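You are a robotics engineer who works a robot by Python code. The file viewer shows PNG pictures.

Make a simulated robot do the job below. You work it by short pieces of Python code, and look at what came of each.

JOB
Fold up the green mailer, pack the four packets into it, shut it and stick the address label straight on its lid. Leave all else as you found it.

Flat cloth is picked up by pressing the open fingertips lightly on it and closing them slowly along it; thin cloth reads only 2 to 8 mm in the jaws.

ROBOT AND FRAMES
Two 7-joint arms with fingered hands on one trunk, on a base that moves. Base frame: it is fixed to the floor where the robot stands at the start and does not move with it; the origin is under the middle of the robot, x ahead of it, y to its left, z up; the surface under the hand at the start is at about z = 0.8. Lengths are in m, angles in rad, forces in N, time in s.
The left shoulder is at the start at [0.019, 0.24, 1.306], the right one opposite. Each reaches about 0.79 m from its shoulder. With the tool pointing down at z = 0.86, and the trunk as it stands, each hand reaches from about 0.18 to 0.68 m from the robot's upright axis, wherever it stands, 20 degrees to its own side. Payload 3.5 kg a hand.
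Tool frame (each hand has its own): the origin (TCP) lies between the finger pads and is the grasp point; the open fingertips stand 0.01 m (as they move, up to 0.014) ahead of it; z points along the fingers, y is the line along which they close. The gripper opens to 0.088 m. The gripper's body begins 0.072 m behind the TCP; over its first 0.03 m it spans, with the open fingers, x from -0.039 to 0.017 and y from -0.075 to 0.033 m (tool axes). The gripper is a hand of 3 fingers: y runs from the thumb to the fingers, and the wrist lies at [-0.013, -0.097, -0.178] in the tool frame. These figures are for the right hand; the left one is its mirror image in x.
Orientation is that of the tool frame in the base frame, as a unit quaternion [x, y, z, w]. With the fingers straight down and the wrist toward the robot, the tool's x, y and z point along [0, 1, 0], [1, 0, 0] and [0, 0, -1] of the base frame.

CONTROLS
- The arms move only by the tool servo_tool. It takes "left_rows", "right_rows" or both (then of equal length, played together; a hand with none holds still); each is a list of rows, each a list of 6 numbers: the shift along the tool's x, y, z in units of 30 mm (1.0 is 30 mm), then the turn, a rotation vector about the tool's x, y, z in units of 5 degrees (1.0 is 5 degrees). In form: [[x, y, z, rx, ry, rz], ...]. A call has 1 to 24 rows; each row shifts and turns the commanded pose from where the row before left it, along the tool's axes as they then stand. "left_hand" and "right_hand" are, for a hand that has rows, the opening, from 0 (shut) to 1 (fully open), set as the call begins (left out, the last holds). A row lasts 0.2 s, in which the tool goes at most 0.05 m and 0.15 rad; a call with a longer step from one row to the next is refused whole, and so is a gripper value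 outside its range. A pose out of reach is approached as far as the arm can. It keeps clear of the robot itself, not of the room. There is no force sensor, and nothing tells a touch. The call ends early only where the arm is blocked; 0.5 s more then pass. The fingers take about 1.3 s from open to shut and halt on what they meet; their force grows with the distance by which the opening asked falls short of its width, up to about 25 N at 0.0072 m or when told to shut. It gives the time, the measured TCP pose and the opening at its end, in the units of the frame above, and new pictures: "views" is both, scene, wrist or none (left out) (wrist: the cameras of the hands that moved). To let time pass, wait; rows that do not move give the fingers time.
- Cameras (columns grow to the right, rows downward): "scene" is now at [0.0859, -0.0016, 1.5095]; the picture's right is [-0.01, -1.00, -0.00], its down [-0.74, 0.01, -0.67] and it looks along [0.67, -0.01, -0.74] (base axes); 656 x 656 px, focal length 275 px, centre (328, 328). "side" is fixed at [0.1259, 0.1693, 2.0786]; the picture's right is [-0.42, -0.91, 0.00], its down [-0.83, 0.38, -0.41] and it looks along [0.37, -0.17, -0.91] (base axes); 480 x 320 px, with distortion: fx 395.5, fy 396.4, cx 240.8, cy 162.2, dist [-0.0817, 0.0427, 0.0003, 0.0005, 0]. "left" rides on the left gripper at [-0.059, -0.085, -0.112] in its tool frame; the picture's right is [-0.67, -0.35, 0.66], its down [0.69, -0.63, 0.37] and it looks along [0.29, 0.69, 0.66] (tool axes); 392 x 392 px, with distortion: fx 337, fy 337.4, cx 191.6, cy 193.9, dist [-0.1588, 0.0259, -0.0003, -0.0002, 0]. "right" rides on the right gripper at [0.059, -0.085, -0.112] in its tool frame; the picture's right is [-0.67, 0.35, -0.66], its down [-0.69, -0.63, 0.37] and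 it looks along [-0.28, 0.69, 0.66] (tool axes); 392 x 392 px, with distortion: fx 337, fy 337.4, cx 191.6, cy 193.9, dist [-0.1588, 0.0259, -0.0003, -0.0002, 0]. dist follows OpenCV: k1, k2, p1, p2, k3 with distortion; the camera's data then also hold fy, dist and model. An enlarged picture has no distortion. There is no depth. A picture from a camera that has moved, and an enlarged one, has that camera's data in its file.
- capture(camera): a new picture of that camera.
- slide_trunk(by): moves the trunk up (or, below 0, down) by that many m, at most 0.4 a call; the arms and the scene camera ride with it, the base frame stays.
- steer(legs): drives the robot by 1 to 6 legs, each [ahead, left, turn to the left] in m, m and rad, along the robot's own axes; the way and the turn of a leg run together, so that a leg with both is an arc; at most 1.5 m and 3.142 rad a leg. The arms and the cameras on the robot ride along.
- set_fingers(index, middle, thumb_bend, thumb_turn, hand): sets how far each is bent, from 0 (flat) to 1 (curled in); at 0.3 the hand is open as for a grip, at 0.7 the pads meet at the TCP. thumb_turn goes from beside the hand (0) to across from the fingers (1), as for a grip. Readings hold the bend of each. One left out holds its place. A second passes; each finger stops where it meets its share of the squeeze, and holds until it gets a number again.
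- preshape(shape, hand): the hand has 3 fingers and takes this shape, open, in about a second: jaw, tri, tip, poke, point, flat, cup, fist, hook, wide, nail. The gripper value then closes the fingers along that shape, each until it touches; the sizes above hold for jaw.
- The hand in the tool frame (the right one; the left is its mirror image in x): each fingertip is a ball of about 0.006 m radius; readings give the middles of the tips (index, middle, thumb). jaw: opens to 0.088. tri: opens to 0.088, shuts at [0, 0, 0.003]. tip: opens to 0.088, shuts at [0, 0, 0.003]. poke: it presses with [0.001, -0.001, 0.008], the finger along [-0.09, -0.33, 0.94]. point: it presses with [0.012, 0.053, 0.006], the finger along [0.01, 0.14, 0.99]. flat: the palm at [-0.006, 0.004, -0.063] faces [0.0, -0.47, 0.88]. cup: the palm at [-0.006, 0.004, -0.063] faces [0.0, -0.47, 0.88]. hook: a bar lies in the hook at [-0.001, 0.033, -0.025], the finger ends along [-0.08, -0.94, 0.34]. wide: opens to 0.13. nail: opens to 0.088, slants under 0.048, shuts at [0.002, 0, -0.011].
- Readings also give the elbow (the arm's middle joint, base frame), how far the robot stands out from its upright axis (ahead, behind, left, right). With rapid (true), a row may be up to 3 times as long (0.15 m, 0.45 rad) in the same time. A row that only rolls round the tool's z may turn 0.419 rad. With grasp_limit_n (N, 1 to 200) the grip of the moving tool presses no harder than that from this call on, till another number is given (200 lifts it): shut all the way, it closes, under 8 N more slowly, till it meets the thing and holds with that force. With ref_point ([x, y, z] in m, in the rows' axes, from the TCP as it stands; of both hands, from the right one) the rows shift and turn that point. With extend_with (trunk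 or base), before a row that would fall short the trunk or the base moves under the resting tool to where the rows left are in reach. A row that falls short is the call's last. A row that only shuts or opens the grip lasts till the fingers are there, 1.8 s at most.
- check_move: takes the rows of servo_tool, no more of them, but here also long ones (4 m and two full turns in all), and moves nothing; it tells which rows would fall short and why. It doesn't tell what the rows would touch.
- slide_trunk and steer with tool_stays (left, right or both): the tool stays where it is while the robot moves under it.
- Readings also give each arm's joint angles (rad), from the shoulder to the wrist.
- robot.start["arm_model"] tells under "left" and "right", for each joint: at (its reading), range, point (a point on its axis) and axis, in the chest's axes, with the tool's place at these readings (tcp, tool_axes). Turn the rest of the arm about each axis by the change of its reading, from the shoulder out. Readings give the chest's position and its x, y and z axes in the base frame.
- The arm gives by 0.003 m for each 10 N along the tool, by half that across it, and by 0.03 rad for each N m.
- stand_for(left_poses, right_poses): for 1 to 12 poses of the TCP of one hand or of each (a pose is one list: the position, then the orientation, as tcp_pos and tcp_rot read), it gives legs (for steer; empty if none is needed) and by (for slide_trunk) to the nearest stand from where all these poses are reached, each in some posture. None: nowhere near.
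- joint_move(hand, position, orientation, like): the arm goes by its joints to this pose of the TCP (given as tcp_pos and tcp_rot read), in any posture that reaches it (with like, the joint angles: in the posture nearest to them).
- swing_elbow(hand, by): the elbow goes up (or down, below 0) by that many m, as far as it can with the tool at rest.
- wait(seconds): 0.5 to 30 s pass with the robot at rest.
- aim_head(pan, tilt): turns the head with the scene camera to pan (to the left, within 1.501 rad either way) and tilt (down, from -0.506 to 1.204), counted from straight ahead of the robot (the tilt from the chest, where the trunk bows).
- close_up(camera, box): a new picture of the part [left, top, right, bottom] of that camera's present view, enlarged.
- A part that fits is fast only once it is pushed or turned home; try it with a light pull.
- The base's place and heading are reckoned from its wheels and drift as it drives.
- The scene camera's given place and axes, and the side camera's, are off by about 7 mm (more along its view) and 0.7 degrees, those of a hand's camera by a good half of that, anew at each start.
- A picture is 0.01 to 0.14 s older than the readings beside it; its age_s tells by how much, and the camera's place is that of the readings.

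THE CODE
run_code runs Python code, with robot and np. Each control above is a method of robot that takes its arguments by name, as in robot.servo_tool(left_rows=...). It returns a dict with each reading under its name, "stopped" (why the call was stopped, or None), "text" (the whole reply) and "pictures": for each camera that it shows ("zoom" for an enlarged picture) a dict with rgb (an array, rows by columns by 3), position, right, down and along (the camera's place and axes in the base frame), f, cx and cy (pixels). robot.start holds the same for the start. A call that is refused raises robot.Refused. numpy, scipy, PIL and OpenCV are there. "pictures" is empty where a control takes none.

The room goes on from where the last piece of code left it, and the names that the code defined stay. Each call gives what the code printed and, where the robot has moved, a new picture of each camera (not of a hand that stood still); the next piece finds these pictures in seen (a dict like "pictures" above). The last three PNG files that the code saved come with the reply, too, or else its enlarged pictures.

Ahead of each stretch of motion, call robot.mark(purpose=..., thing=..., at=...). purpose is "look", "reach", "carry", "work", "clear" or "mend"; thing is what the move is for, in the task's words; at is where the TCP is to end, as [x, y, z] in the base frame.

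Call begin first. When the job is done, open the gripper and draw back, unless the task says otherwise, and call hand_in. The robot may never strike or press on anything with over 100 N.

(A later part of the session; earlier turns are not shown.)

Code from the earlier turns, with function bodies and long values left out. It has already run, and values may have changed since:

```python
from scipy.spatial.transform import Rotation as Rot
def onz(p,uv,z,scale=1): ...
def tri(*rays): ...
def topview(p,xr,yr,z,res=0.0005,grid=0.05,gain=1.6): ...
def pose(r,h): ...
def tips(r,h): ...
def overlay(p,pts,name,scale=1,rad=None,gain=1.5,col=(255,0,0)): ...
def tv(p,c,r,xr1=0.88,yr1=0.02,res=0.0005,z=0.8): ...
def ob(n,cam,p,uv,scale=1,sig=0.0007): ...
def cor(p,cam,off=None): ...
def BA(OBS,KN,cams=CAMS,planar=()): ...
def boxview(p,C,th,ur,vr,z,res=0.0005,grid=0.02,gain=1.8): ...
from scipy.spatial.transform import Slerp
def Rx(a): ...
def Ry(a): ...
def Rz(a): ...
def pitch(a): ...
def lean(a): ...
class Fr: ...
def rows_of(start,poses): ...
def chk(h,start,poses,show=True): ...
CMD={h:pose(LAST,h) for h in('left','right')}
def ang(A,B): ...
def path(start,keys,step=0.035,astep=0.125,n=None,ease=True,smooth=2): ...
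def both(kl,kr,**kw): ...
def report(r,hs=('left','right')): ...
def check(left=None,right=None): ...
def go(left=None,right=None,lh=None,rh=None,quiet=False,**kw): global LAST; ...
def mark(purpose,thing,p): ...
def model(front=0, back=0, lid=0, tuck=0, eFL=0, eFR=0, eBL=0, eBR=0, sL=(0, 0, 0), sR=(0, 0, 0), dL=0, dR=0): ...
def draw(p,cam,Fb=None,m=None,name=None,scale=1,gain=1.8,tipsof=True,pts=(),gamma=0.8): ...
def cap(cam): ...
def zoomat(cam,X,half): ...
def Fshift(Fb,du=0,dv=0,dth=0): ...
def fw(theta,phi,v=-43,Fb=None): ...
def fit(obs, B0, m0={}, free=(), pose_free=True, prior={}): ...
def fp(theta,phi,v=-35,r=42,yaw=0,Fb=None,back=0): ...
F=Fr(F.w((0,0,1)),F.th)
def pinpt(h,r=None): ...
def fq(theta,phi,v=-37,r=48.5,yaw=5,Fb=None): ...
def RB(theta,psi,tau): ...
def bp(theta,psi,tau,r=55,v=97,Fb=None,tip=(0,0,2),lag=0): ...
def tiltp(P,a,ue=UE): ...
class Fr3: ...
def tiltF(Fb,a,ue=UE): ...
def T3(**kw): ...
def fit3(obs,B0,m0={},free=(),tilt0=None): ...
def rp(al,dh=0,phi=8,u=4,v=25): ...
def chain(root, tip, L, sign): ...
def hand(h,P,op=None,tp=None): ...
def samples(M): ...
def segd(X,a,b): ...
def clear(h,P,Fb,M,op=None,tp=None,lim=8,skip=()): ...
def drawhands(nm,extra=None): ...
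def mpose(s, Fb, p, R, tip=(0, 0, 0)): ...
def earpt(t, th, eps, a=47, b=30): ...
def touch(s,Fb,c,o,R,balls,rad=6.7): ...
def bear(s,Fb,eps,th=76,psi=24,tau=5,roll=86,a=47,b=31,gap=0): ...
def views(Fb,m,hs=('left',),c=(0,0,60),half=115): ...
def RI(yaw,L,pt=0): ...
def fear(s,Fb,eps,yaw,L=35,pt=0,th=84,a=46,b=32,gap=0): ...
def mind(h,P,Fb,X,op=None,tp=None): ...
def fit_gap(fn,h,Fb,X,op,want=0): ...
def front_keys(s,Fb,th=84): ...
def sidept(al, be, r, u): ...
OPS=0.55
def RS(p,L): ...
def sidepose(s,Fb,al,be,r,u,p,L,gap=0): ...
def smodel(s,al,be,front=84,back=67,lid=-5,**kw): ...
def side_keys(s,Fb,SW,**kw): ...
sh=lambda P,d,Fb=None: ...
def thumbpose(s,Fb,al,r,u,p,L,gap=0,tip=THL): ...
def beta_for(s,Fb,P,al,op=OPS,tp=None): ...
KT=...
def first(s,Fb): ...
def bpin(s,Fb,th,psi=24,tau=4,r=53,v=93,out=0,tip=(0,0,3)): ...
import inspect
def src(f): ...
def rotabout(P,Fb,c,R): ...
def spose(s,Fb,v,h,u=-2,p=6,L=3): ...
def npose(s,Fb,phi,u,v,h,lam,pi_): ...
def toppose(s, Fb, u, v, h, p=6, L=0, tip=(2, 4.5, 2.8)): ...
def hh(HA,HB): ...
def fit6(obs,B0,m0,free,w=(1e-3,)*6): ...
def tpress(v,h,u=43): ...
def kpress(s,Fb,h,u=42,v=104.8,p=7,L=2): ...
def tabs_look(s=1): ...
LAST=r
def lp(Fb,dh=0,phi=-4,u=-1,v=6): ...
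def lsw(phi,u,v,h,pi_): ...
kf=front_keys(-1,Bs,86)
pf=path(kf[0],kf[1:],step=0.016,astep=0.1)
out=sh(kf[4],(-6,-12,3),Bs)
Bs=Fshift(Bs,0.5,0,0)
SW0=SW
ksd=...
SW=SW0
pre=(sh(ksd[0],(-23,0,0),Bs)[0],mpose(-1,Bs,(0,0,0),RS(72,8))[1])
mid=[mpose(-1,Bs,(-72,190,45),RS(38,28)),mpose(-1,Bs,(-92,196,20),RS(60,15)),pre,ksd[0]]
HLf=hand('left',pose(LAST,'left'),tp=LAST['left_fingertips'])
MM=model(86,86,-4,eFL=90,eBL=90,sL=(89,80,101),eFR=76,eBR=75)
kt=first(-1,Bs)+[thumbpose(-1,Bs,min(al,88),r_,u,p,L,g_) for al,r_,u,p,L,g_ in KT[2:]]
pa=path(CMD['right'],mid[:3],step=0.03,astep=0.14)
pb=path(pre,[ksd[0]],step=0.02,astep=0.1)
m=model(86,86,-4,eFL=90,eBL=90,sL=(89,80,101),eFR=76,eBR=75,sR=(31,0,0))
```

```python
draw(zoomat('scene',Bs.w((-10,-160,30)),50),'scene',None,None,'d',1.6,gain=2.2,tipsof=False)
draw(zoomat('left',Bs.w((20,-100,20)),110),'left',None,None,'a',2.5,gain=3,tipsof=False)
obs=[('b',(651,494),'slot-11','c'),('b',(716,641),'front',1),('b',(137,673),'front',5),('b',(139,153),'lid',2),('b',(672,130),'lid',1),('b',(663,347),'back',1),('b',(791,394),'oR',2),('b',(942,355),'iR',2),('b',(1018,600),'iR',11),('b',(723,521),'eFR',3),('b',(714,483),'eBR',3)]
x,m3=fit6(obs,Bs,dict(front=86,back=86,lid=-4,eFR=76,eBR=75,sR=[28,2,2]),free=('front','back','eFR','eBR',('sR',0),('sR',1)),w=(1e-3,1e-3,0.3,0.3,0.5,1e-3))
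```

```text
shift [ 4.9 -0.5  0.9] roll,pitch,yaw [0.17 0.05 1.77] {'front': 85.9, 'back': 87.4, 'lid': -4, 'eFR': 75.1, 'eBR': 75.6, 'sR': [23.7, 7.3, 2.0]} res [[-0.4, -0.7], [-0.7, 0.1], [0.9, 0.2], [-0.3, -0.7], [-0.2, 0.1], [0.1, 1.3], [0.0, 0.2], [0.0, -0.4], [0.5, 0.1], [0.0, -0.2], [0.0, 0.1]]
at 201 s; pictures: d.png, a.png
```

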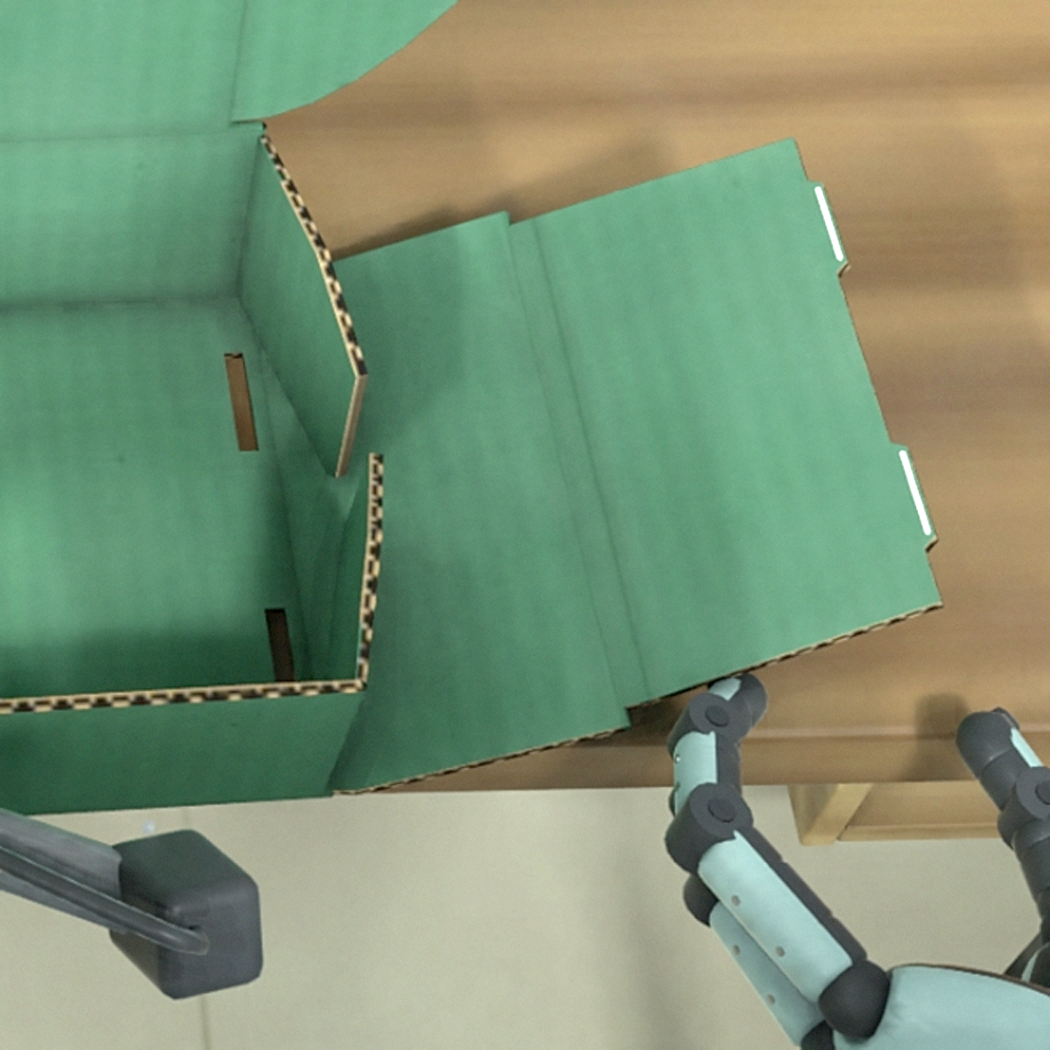

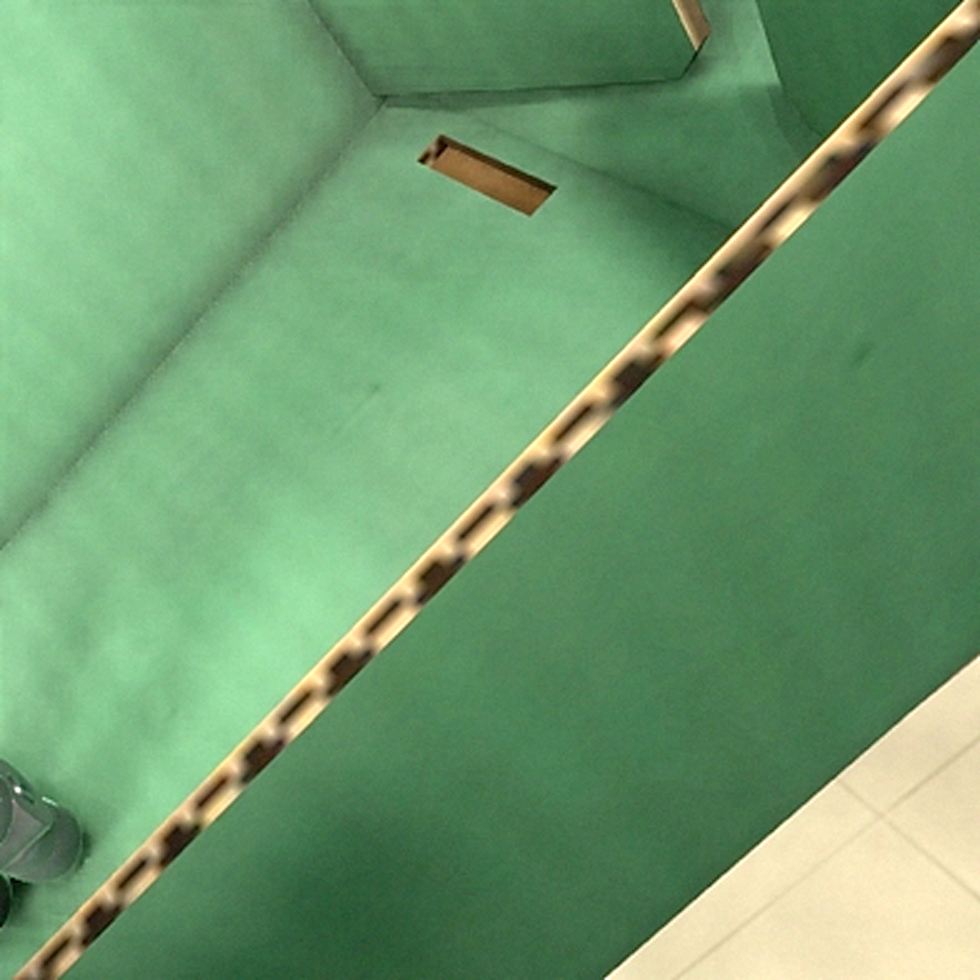

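```python
Bo=Bs; Bs=Fshift(Bs,x[0],x[1],x[5])
def reframe(P,A,B): return (B.w(A.b(P[0])),B.R@A.R.T@P[1])
ksd=[reframe(P,Bo,Bs) for P in ksd]; kt=[reframe(P,Bo,Bs) for P in kt]
C=CMD['right']
k0=sh(C,(14,0,-1),Bs); k1=sh(ksd[4],(4,0,0),Bs); k2=(k1[0]*0.6+sh(ksd[5],(3,0,0),Bs)[0]*0.4,Slerp([0,1],Rot.from_matrix([ksd[4][1],ksd[5][1]]))(0.4).as_matrix())
mark('work','right side wall of the green mailer',k2)
go(right=path(C,[k0,k1,k2],step=0.012,astep=0.1)); report(LAST,('left',))
m=model(86,87,-4,eFL=90,eBL=90,sL=(89,80,101),eFR=80,eBR=80,sR=(40,8,6))
views(Bs,m,hs=('right',),c=(-37,-50,50),half=95)
```

```text
right tcp [ -67.1 -236.4   44.9] err [-0.3 -0.8 -0.9] rot [-0.  -0.  -0.1] w 0.0486 tips [[-68.5, -205.8, 48.1], [-61.8, -210.2, 59.7], [-62.7, -265.4, 33.7]] elb [-507. -368.  139.]
left tcp [-82.1  -3.   14.1] err [ 3.5 -1.9  5.6] rot [ 0.1 -1.6  0.1] w 0.0873 tips [[-33.7, -6.5, 10.1], [-31.8, 7.2, 9.0], [-131.6, -3.8, 15.6]] elb [-292.  258.  127.]
at 203 s; pictures: scene, right, side, b.png, c.png
```

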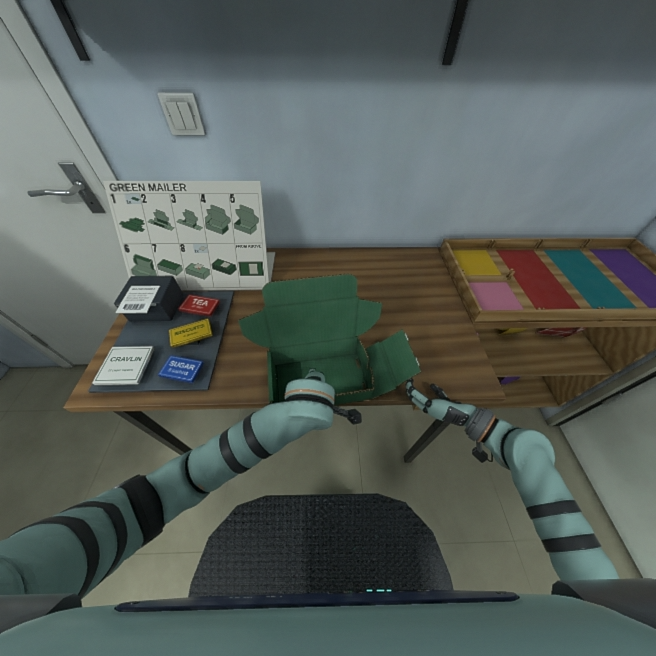

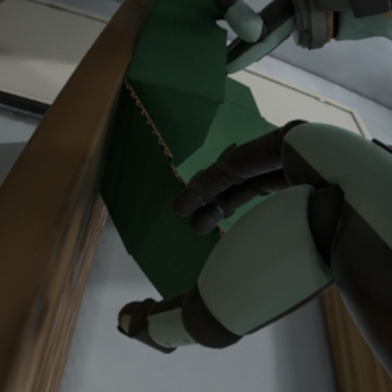

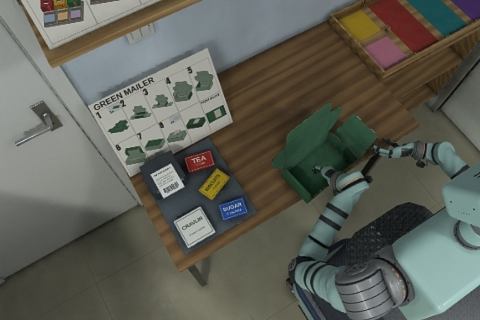

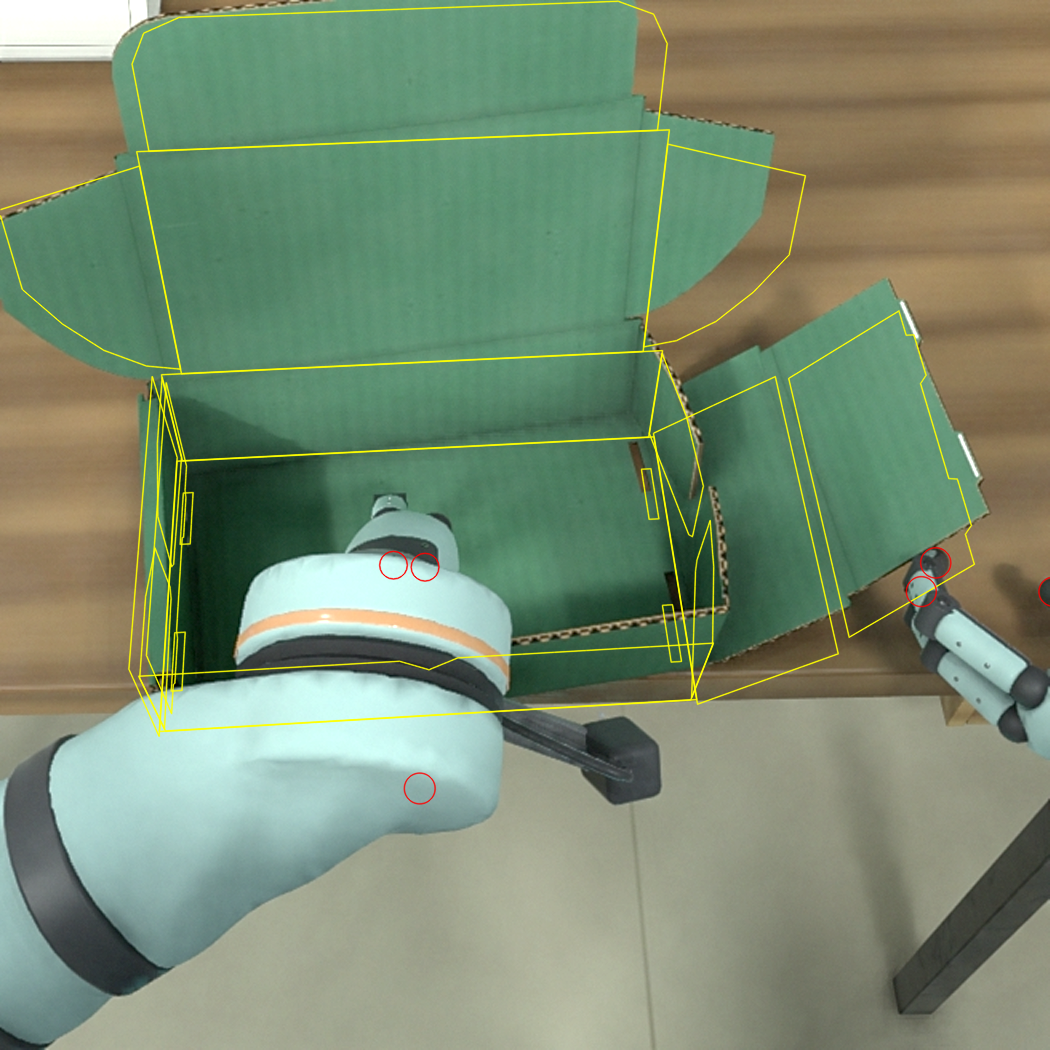

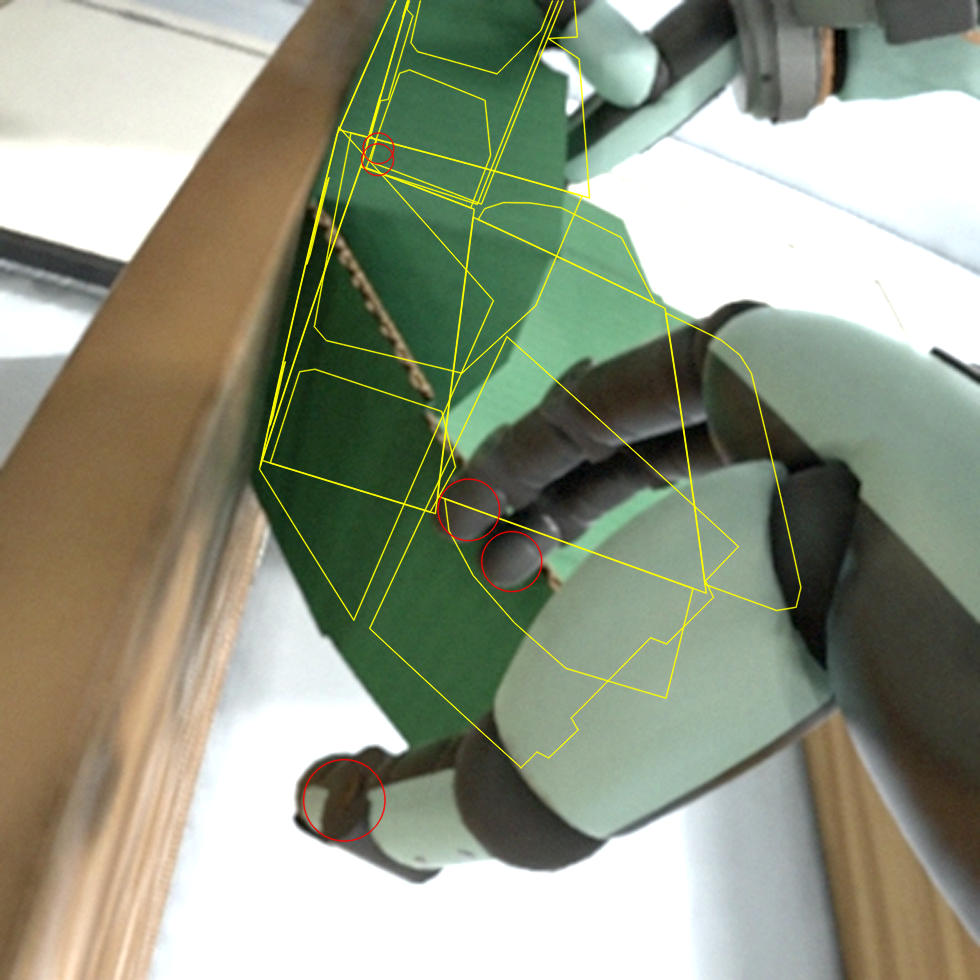

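```python
obs=[('b',(725,607),'front',1),('b',(117,156),'lid',2),('b',(643,96),'lid',1),('b',(641,319),'back',1),('b',(757,346),'oR',2),('b',(887,279),'iR',2),('b',(988,512),'iR',11),('b',(714,487),'eFR',3),('b',(700,441),'eBR',3),('b',(849,604),'oR',3),('b',(141,396),'oL',2),('b',(641,467),'slot-11','c')]
x,m3=fit6(obs,Bs,dict(front=86,back=86,lid=-4,eFR=76,eBR=75,sR=[35,5,5],sL=[89,80,101]),free=('front','back','eFR','eBR',('sR',0),('sR',1)),w=(1e-3,1e-3,0.3,0.3,0.5,1e-3))
B4=Fshift(Bs,x[0],x[1],x[5]); print(np.round(F.b(B4.C),1),np.degrees(B4.th-F.th))
print(np.round(B4.b(tips(LAST,'right')),1),np.round(B4.b(tips(LAST,'left')),1))
draw(zoomat('scene',B4.w((-10,-160,40)),50),'scene',None,None,'d',1.6,gain=2.2,tipsof=False)
draw(zoomat('left',B4.w((20,-100,20)),130),'left',None,None,'a',2.5,gain=3,tipsof=False)
draw(zoomat('right',B4.w((-61,-200,62)),70),'right',None,None,'c',2.5,gain=3.5,tipsof=False)
```

```text
shift [ 5.4 -1.6 -2.7] roll,pitch,yaw [ 0.14 -0.33  6.22] {'front': 85.3, 'back': 84.6, 'lid': -4, 'eFR': 77.4, 'eBR': 77.5, 'sR': [35.4, 6.1, 5.0], 'sL': [89, 80, 101]} res [[1.0, -0.2], [0.8, 0.0], [-1.5, -0.5], [0.2, 0.4], [-0.1, -0.5], [0.0, -0.6], [0.3, 0.3], [0.0, -0.2], [0.5, 1.4], [0.1, 1.0], [-0.1, -0.7], [-1.0, -0.5]]
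[-26.8  -7.    0. ] 8.424562458966571
[[ -70.3 -190.6   48.1]
 [ -64.4 -195.9   59.7]
 [ -73.3 -250.3   33.7]] [[  -6.7    1.5   10.1]
 [  -2.9   14.8    9. ]
 [-103.1   18.5   15.6]]
at 203 s; pictures: d.png, a.png, c.png
```

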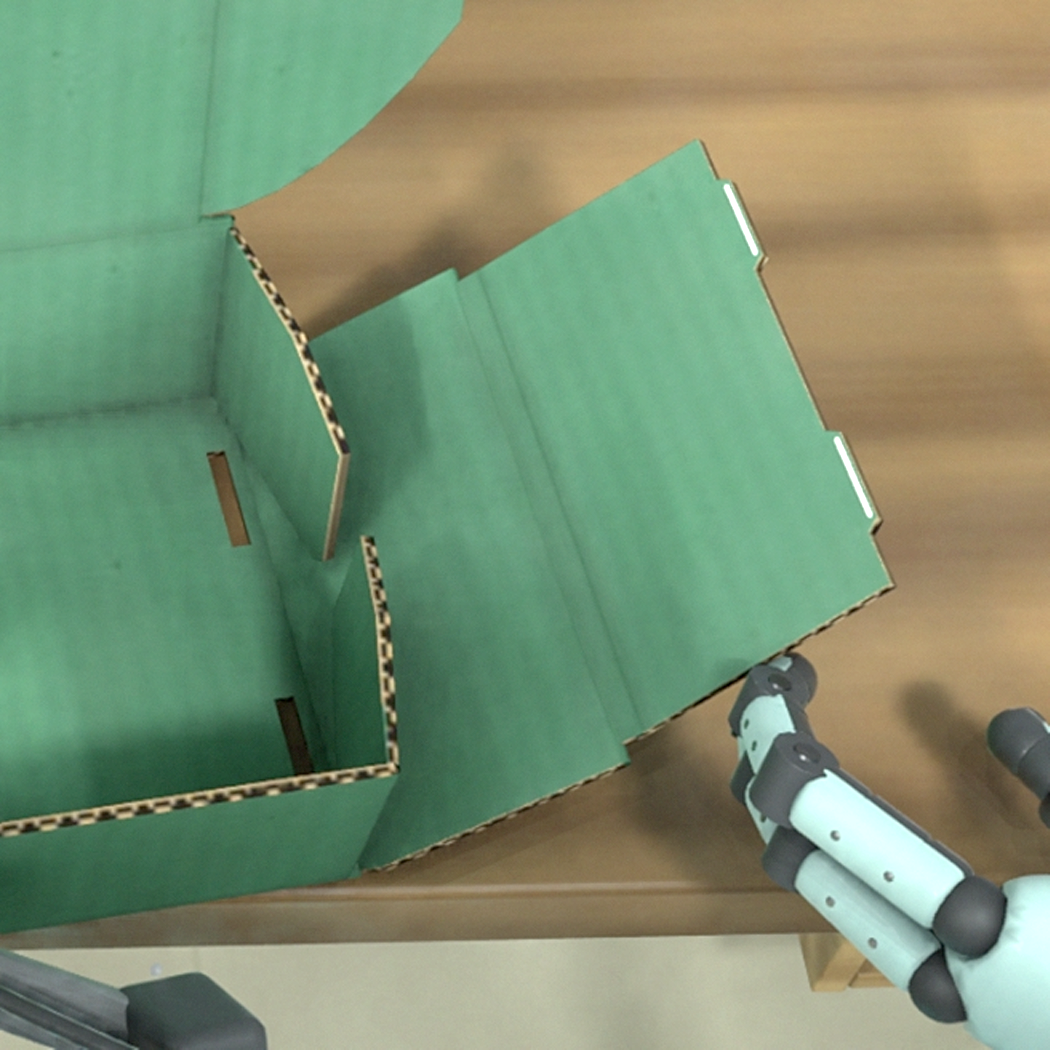

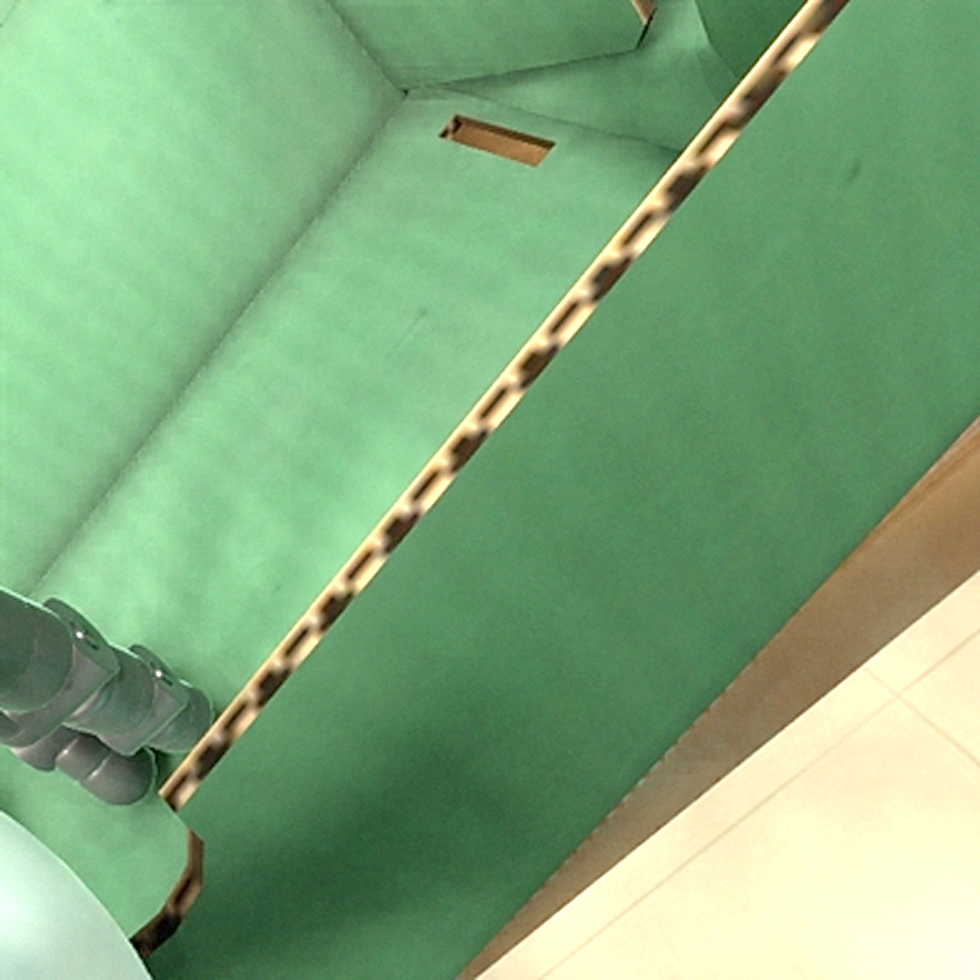

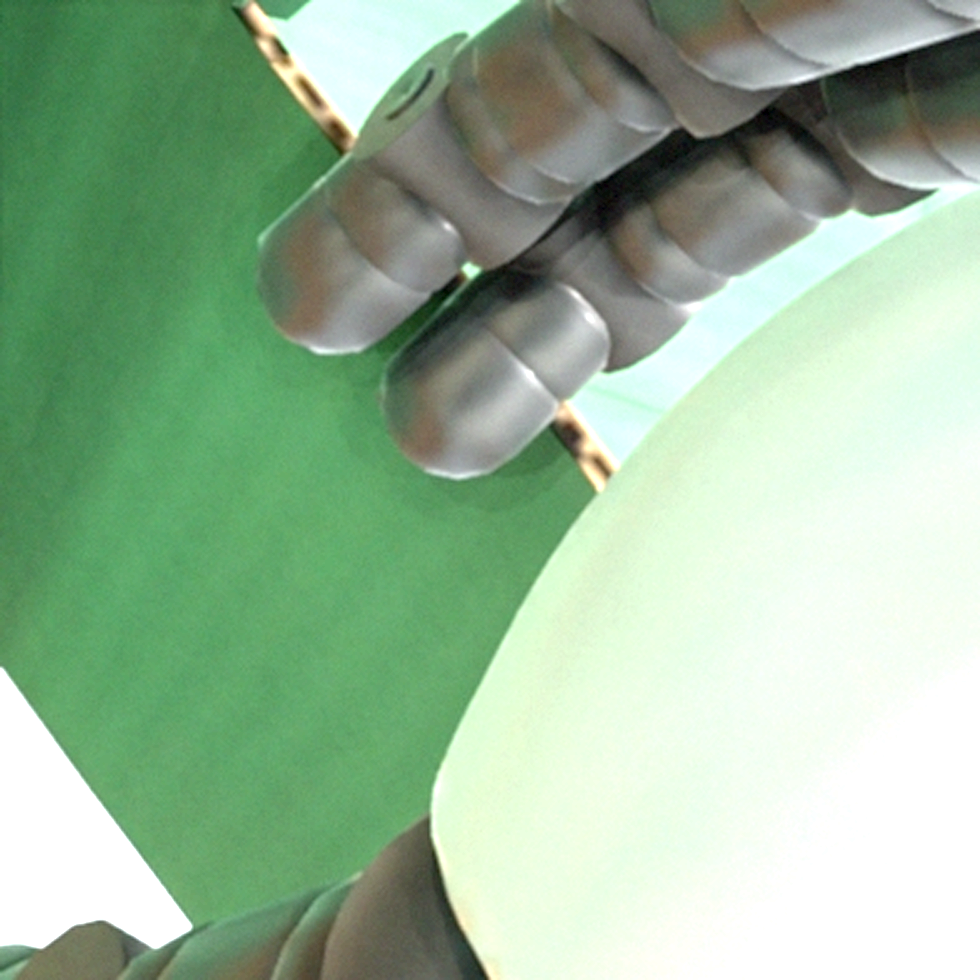

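```python
Bo=Bs; Bs=B4
ksd=[reframe(P,Bo,Bs) for P in ksd]; kt=[reframe(P,Bo,Bs) for P in kt]
C=CMD['right']; Cl=CMD['left']; Cl2=sh(Cl,(0,0,-4.5))
yb=Bs.R.T@C[1][:,1]; print(np.round(yb,2),np.round(Bs.R.T@C[1][:,2],2))
Rn=mpose(-1,Bs,(0,0,0),RS(72,20))[1]
TW=np.array([-9,50,3.])
tipnow=Bs.b(C[0]+C[1]@np.array([-9,30.5,3.5])/1000); print(np.round(tipnow,1))
k1=Bs.pose(tipnow+np.array([5,10,6]),Bs.R.T@Rn,TW); k2=Bs.pose(tipnow+np.array([22,13,9]),Bs.R.T@Rn,TW); k3=Bs.pose(tipnow+np.array([38,16,13]),Bs.R.T@Rn,TW)
for k in(k1,k2,k3): print(np.round(Bs.b(k[0])),clear('right',k,Bs,model(85,85,-4,sR=(40,7,7),eFR=78,eBR=78),op=1,lim=6))
ok=check(right=path(C,[k1],n=3,ease=False)+path(k1,[k2,k3],step=0.012))
if ok:
    mark('mend','right side wall of the green mailer',k3)
    go(left=[Cl2],quiet=True)
    go(right=path(C,[k1],n=3,ease=False),rh=1.0); report(LAST,('left',))
    m=model(85,85,-4,eFL=90,eBL=90,sL=(89,80,101),eFR=79,eBR=79,sR=(41,7,7))
    views(Bs,m,hs=('right',),c=(-37,-70,50),half=85)
    print(np.round(Bs.b(tips(LAST,'right')),1))
```

```text
[0.1  0.95 0.31] [ 0.92  0.03 -0.39]
[ -63.4 -194.1   61.5]
[ -64. -228.   43.] [(-4, 'mid2', 'iR'), (1, 'idx2', 'iR')]
[ -47. -225.   46.] [(-6, 'idx2', 'iR'), (-6, 'mid2', 'iR'), (-5, 'idx1', 'iR'), (-1, 'mid1', 'iR')]
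[ -31. -222.   50.] [(-5, 'idx1', 'iR'), (-5, 'idx2', 'iR'), (-1, 'idx0', 'iR'), (-1, 'mid2', 'iR'), (3, 'mid0', 'iR'), (4, 'mid1', 'iR')]
CHECK: every row is in reach
right tcp [ -58.1 -243.4   42.7] err [-1.4 -1.  -0.6] rot [ 0.  -0.4  0.1] w 0.0812 tips [[-65.2, -196.0, 54.0], [-61.8, -191.2, 71.6], [-50.0, -289.1, 25.3]] elb [-482. -357.  127.]
left tcp [-82.8  -3.9  13.7] err [ 2.7 -2.8  9.7] rot [ 0.1 -2.6 -0. ] w 0.0876 tips [[-34.4, -7.5, 10.6], [-32.4, 6.1, 9.5], [-132.3, -4.6, 14.3]] elb [-294.  257.  126.]
[[ -65.6 -181.4   54. ]
 [ -61.6 -177.1   71.6]
 [ -64.2 -275.6   25.3]]
at 208 s; pictures: scene, right, side, b.png, c.png
```

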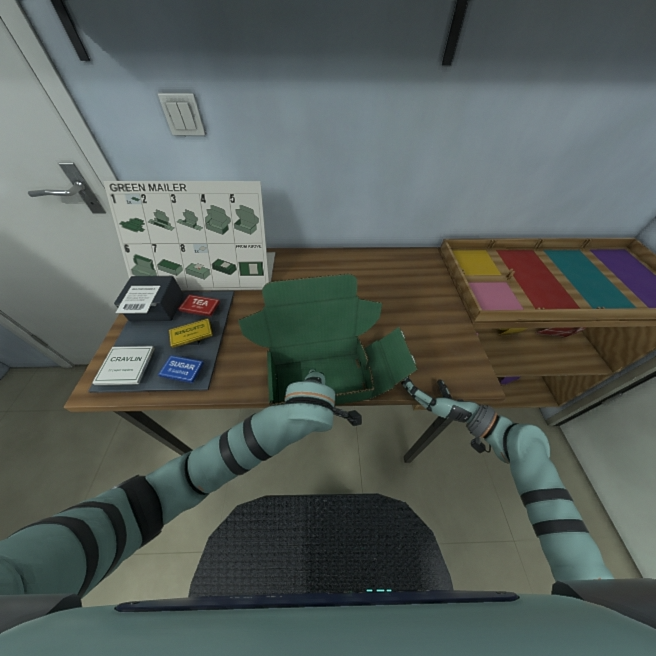

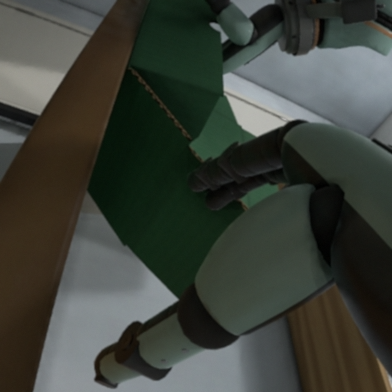

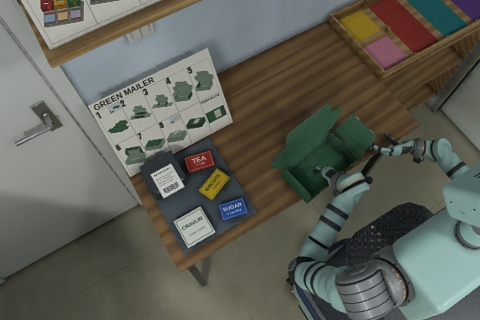

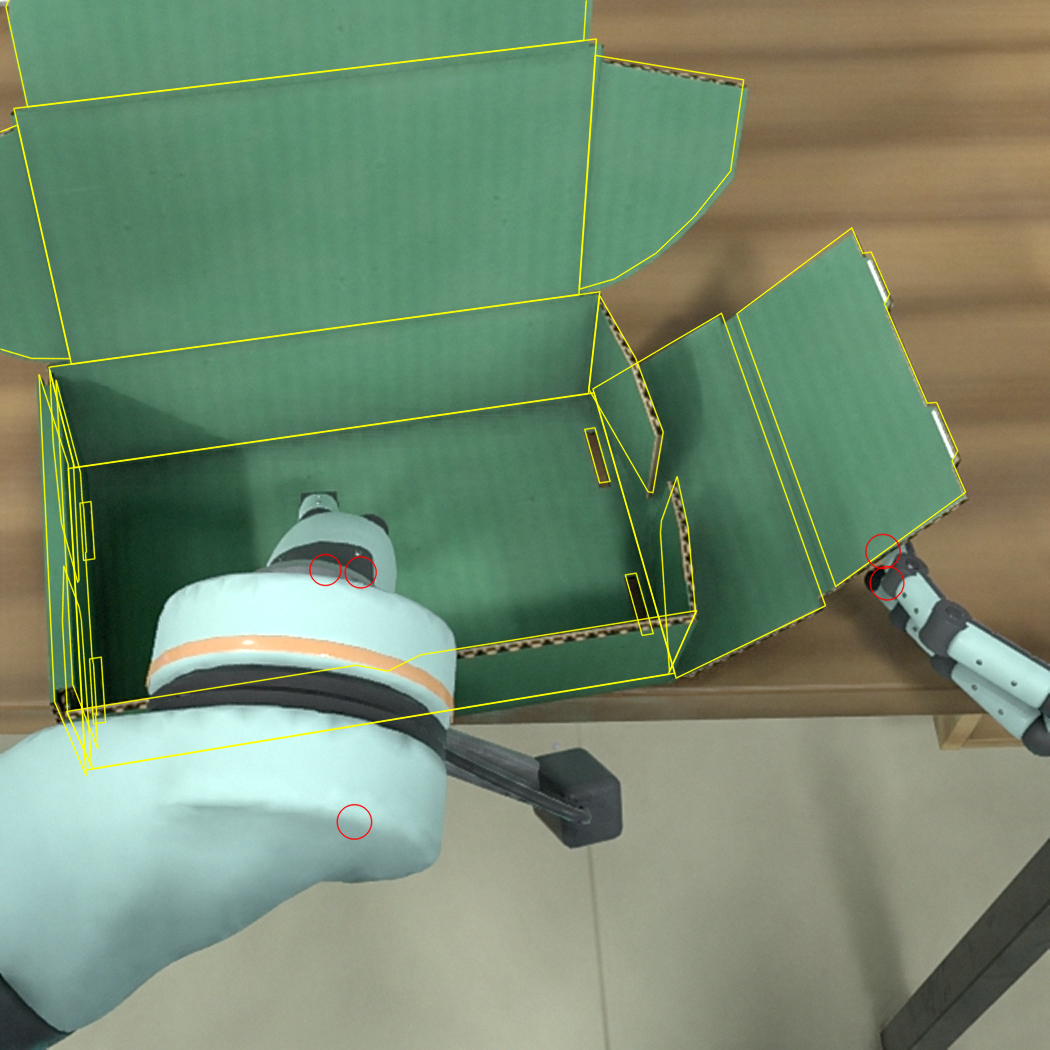

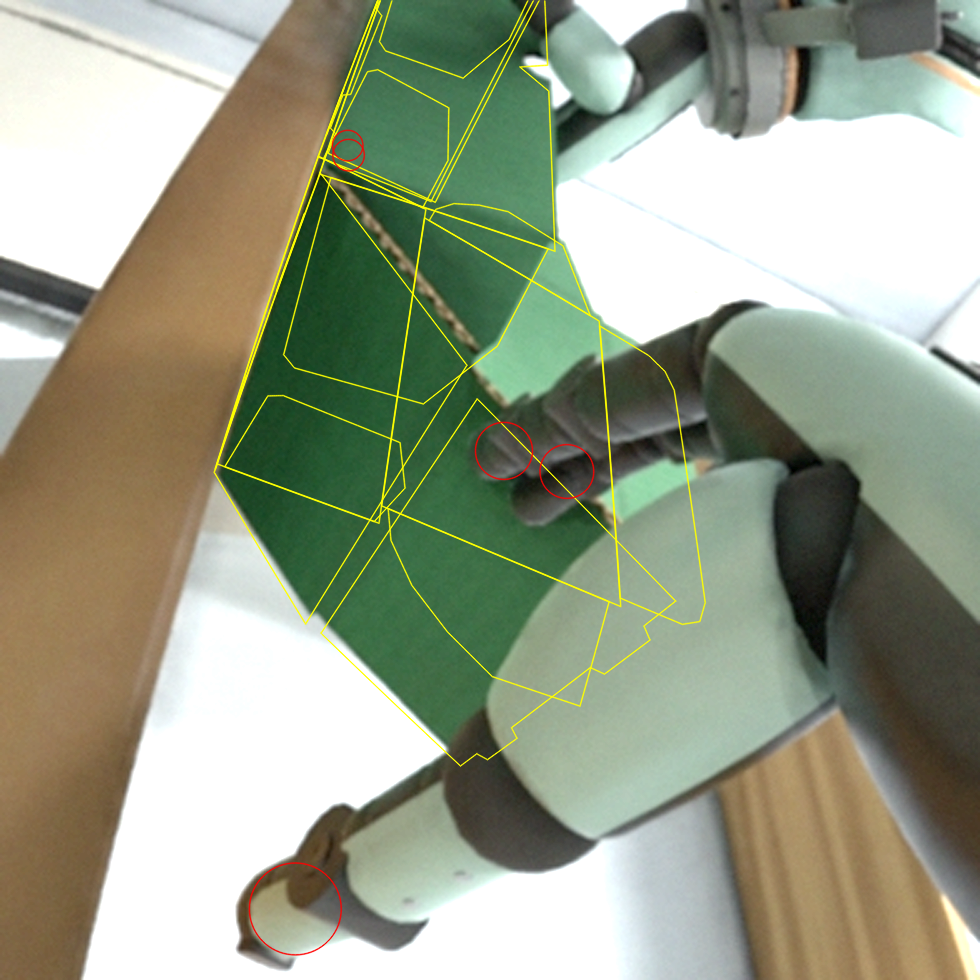

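```python
mark('work','right side wall of the green mailer',k3)
go(right=path(k1,[k2,k3],step=0.012)); report(LAST,('left',))
m=model(85,85,-4,eFL=90,eBL=90,sL=(89,80,101),eFR=80,eBR=80,sR=(46,9,9))
views(Bs,m,hs=('right',),c=(-37,-70,50),half=85)
print(np.round(Bs.b(tips(LAST,'right')),1))
```

```text
right tcp [ -26.9 -232.2   52.5] err [-2.  -0.5  2.2] rot [ 0.  -0.4  0.1] w 0.0812 tips [[-34.0, -184.8, 63.8], [-28.1, -187.6, 77.0], [-18.8, -277.8, 35.1]] elb [-458. -358.  123.]
left tcp [-81.3  -3.8  14.1] err [ 4.3 -2.7 10.1] rot [ 0.1 -2.6 -0. ] w 0.0875 tips [[-32.8, -7.4, 11.0], [-31.0, 6.6, 10.1], [-132.4, -4.6, 13.8]] elb [-294.  259.  124.]
[[ -33.1 -174.8   63.8]
 [ -27.7 -178.5   77. ]
 [ -31.7 -269.1   35.1]]
at 213 s; pictures: scene, right, side, b.png, c.png
```

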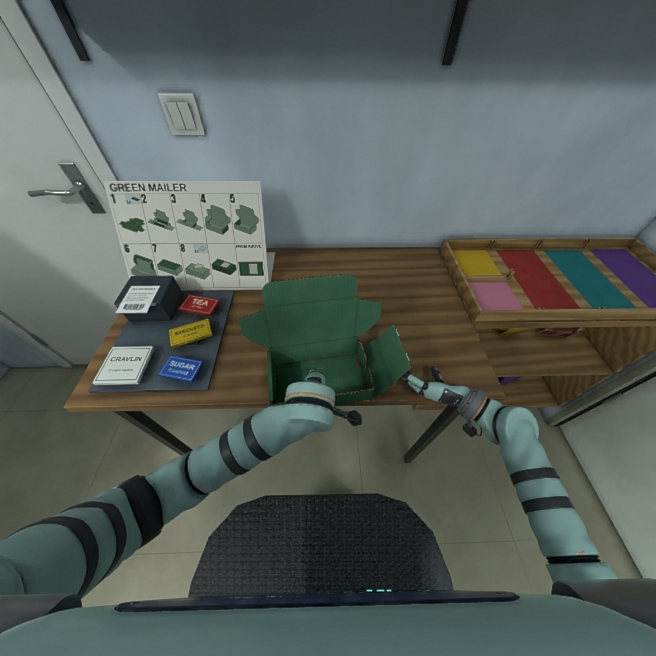

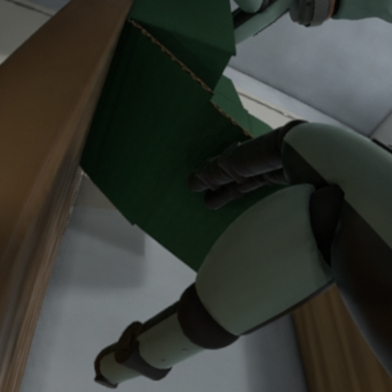

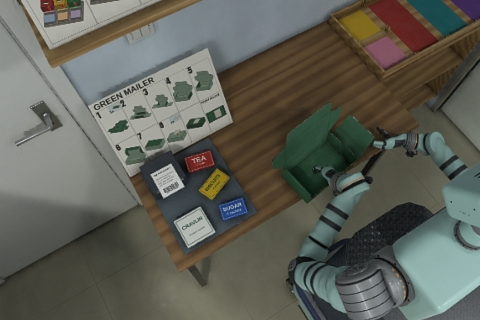

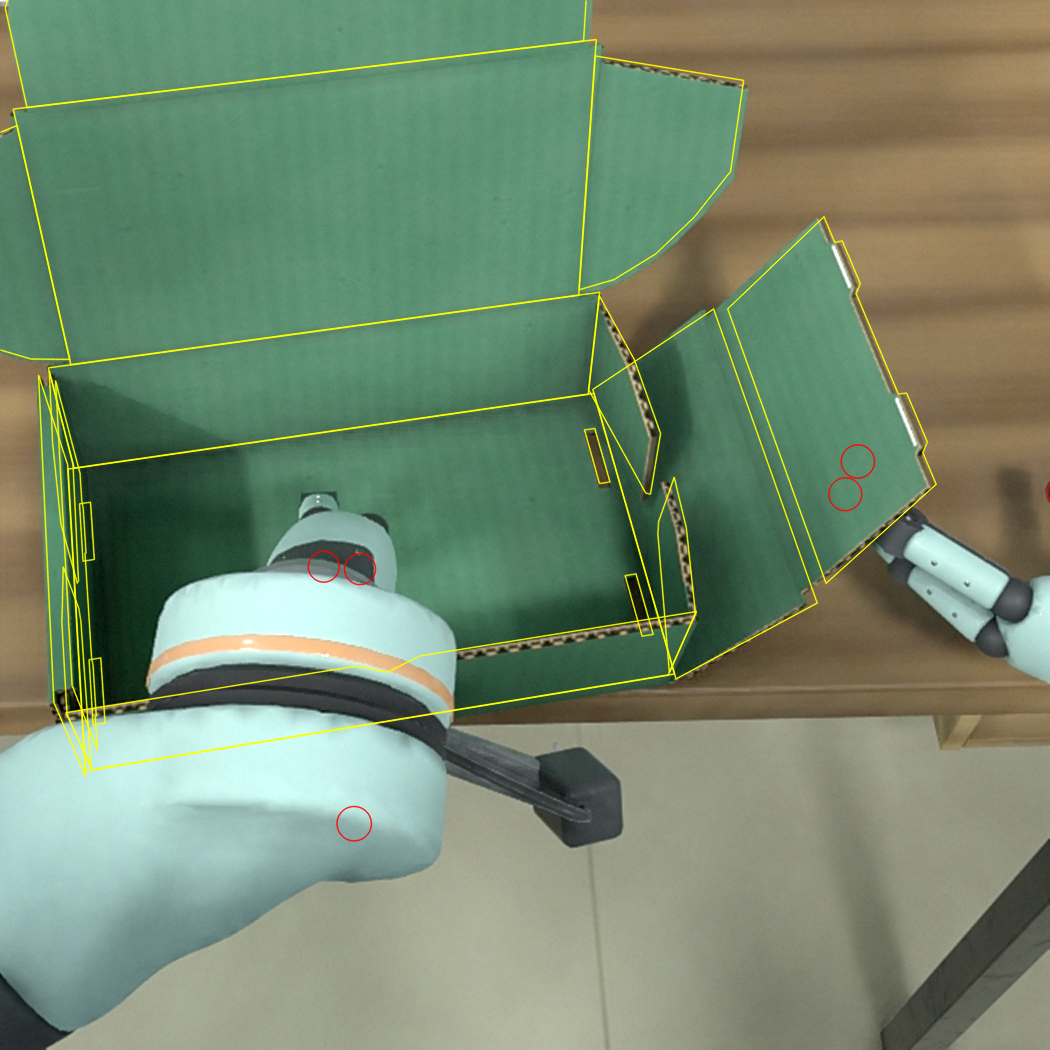

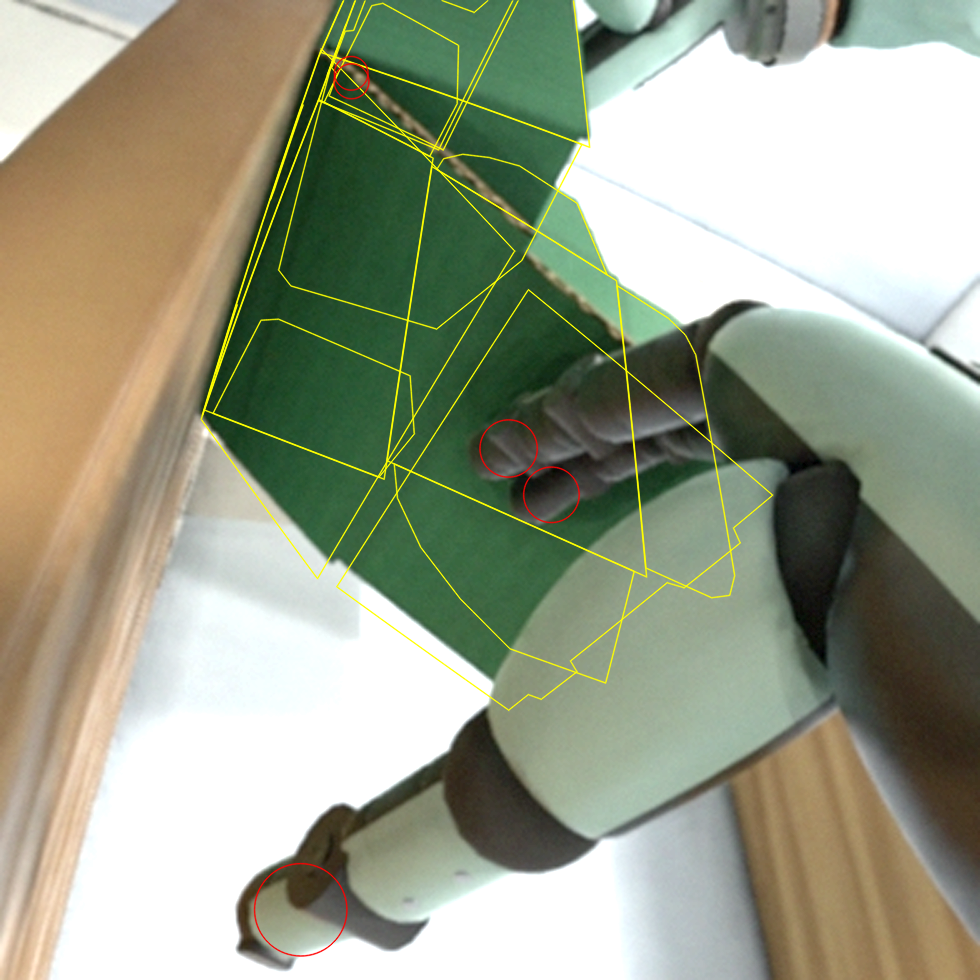

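```python
kk=[sh(kt[0],(12,0,0),Bs),sh(kt[1],(9,0,0),Bs),sh(kt[2],(6,0,0),Bs),sh(kt[3],(4,0,0),Bs),thumbpose(-1,Bs,87.5,54,-7,19,35),thumbpose(-1,Bs,87.5,54,-4,15,30)]
pr=path(CMD['right'],kk,step=0.016,astep=0.1); print(len(pr))
if check(right=pr):
    mark('work','right side wall of the green mailer',kk[-1])
    go(right=pr,rh=OPS); report(LAST,('left',))
    m=model(85,85,-4,eFL=90,eBL=90,sL=(89,80,101),eFR=88,eBR=88,sR=(88,43,43))
    views(Bs,m,hs=('left','right'),c=(-37,-70,50),half=70)
    print(np.round(Bs.b(tips(LAST,'right')),1))
```

```text
16
CHECK: every row is in reach
right tcp [ -17.  -101.    71.8] err [0.  0.2 0.5] rot [ 0.3 -0.  -0.1] w 0.0476 tips [[-24.9, -73.5, 84.2], [-11.9, -74.2, 86.5], [-12.4, -126.3, 53.6]] elb [-268. -424.  204.]
left tcp [-81.6  -3.6  14.2] err [ 3.9 -2.4 10.2] rot [ 0.1 -2.6 -0. ] w 0.0876 tips [[-33.2, -7.2, 11.1], [-31.4, 6.9, 10.2], [-132.8, -4.4, 13.9]] elb [-297.  260.  126.]
[[  -7.9  -66.1   84.2]
 [   4.9  -68.6   86.5]
 [  -3.2 -120.1   53.6]]
at 219 s; pictures: scene, right, side, b.png, a.png, c.png
```

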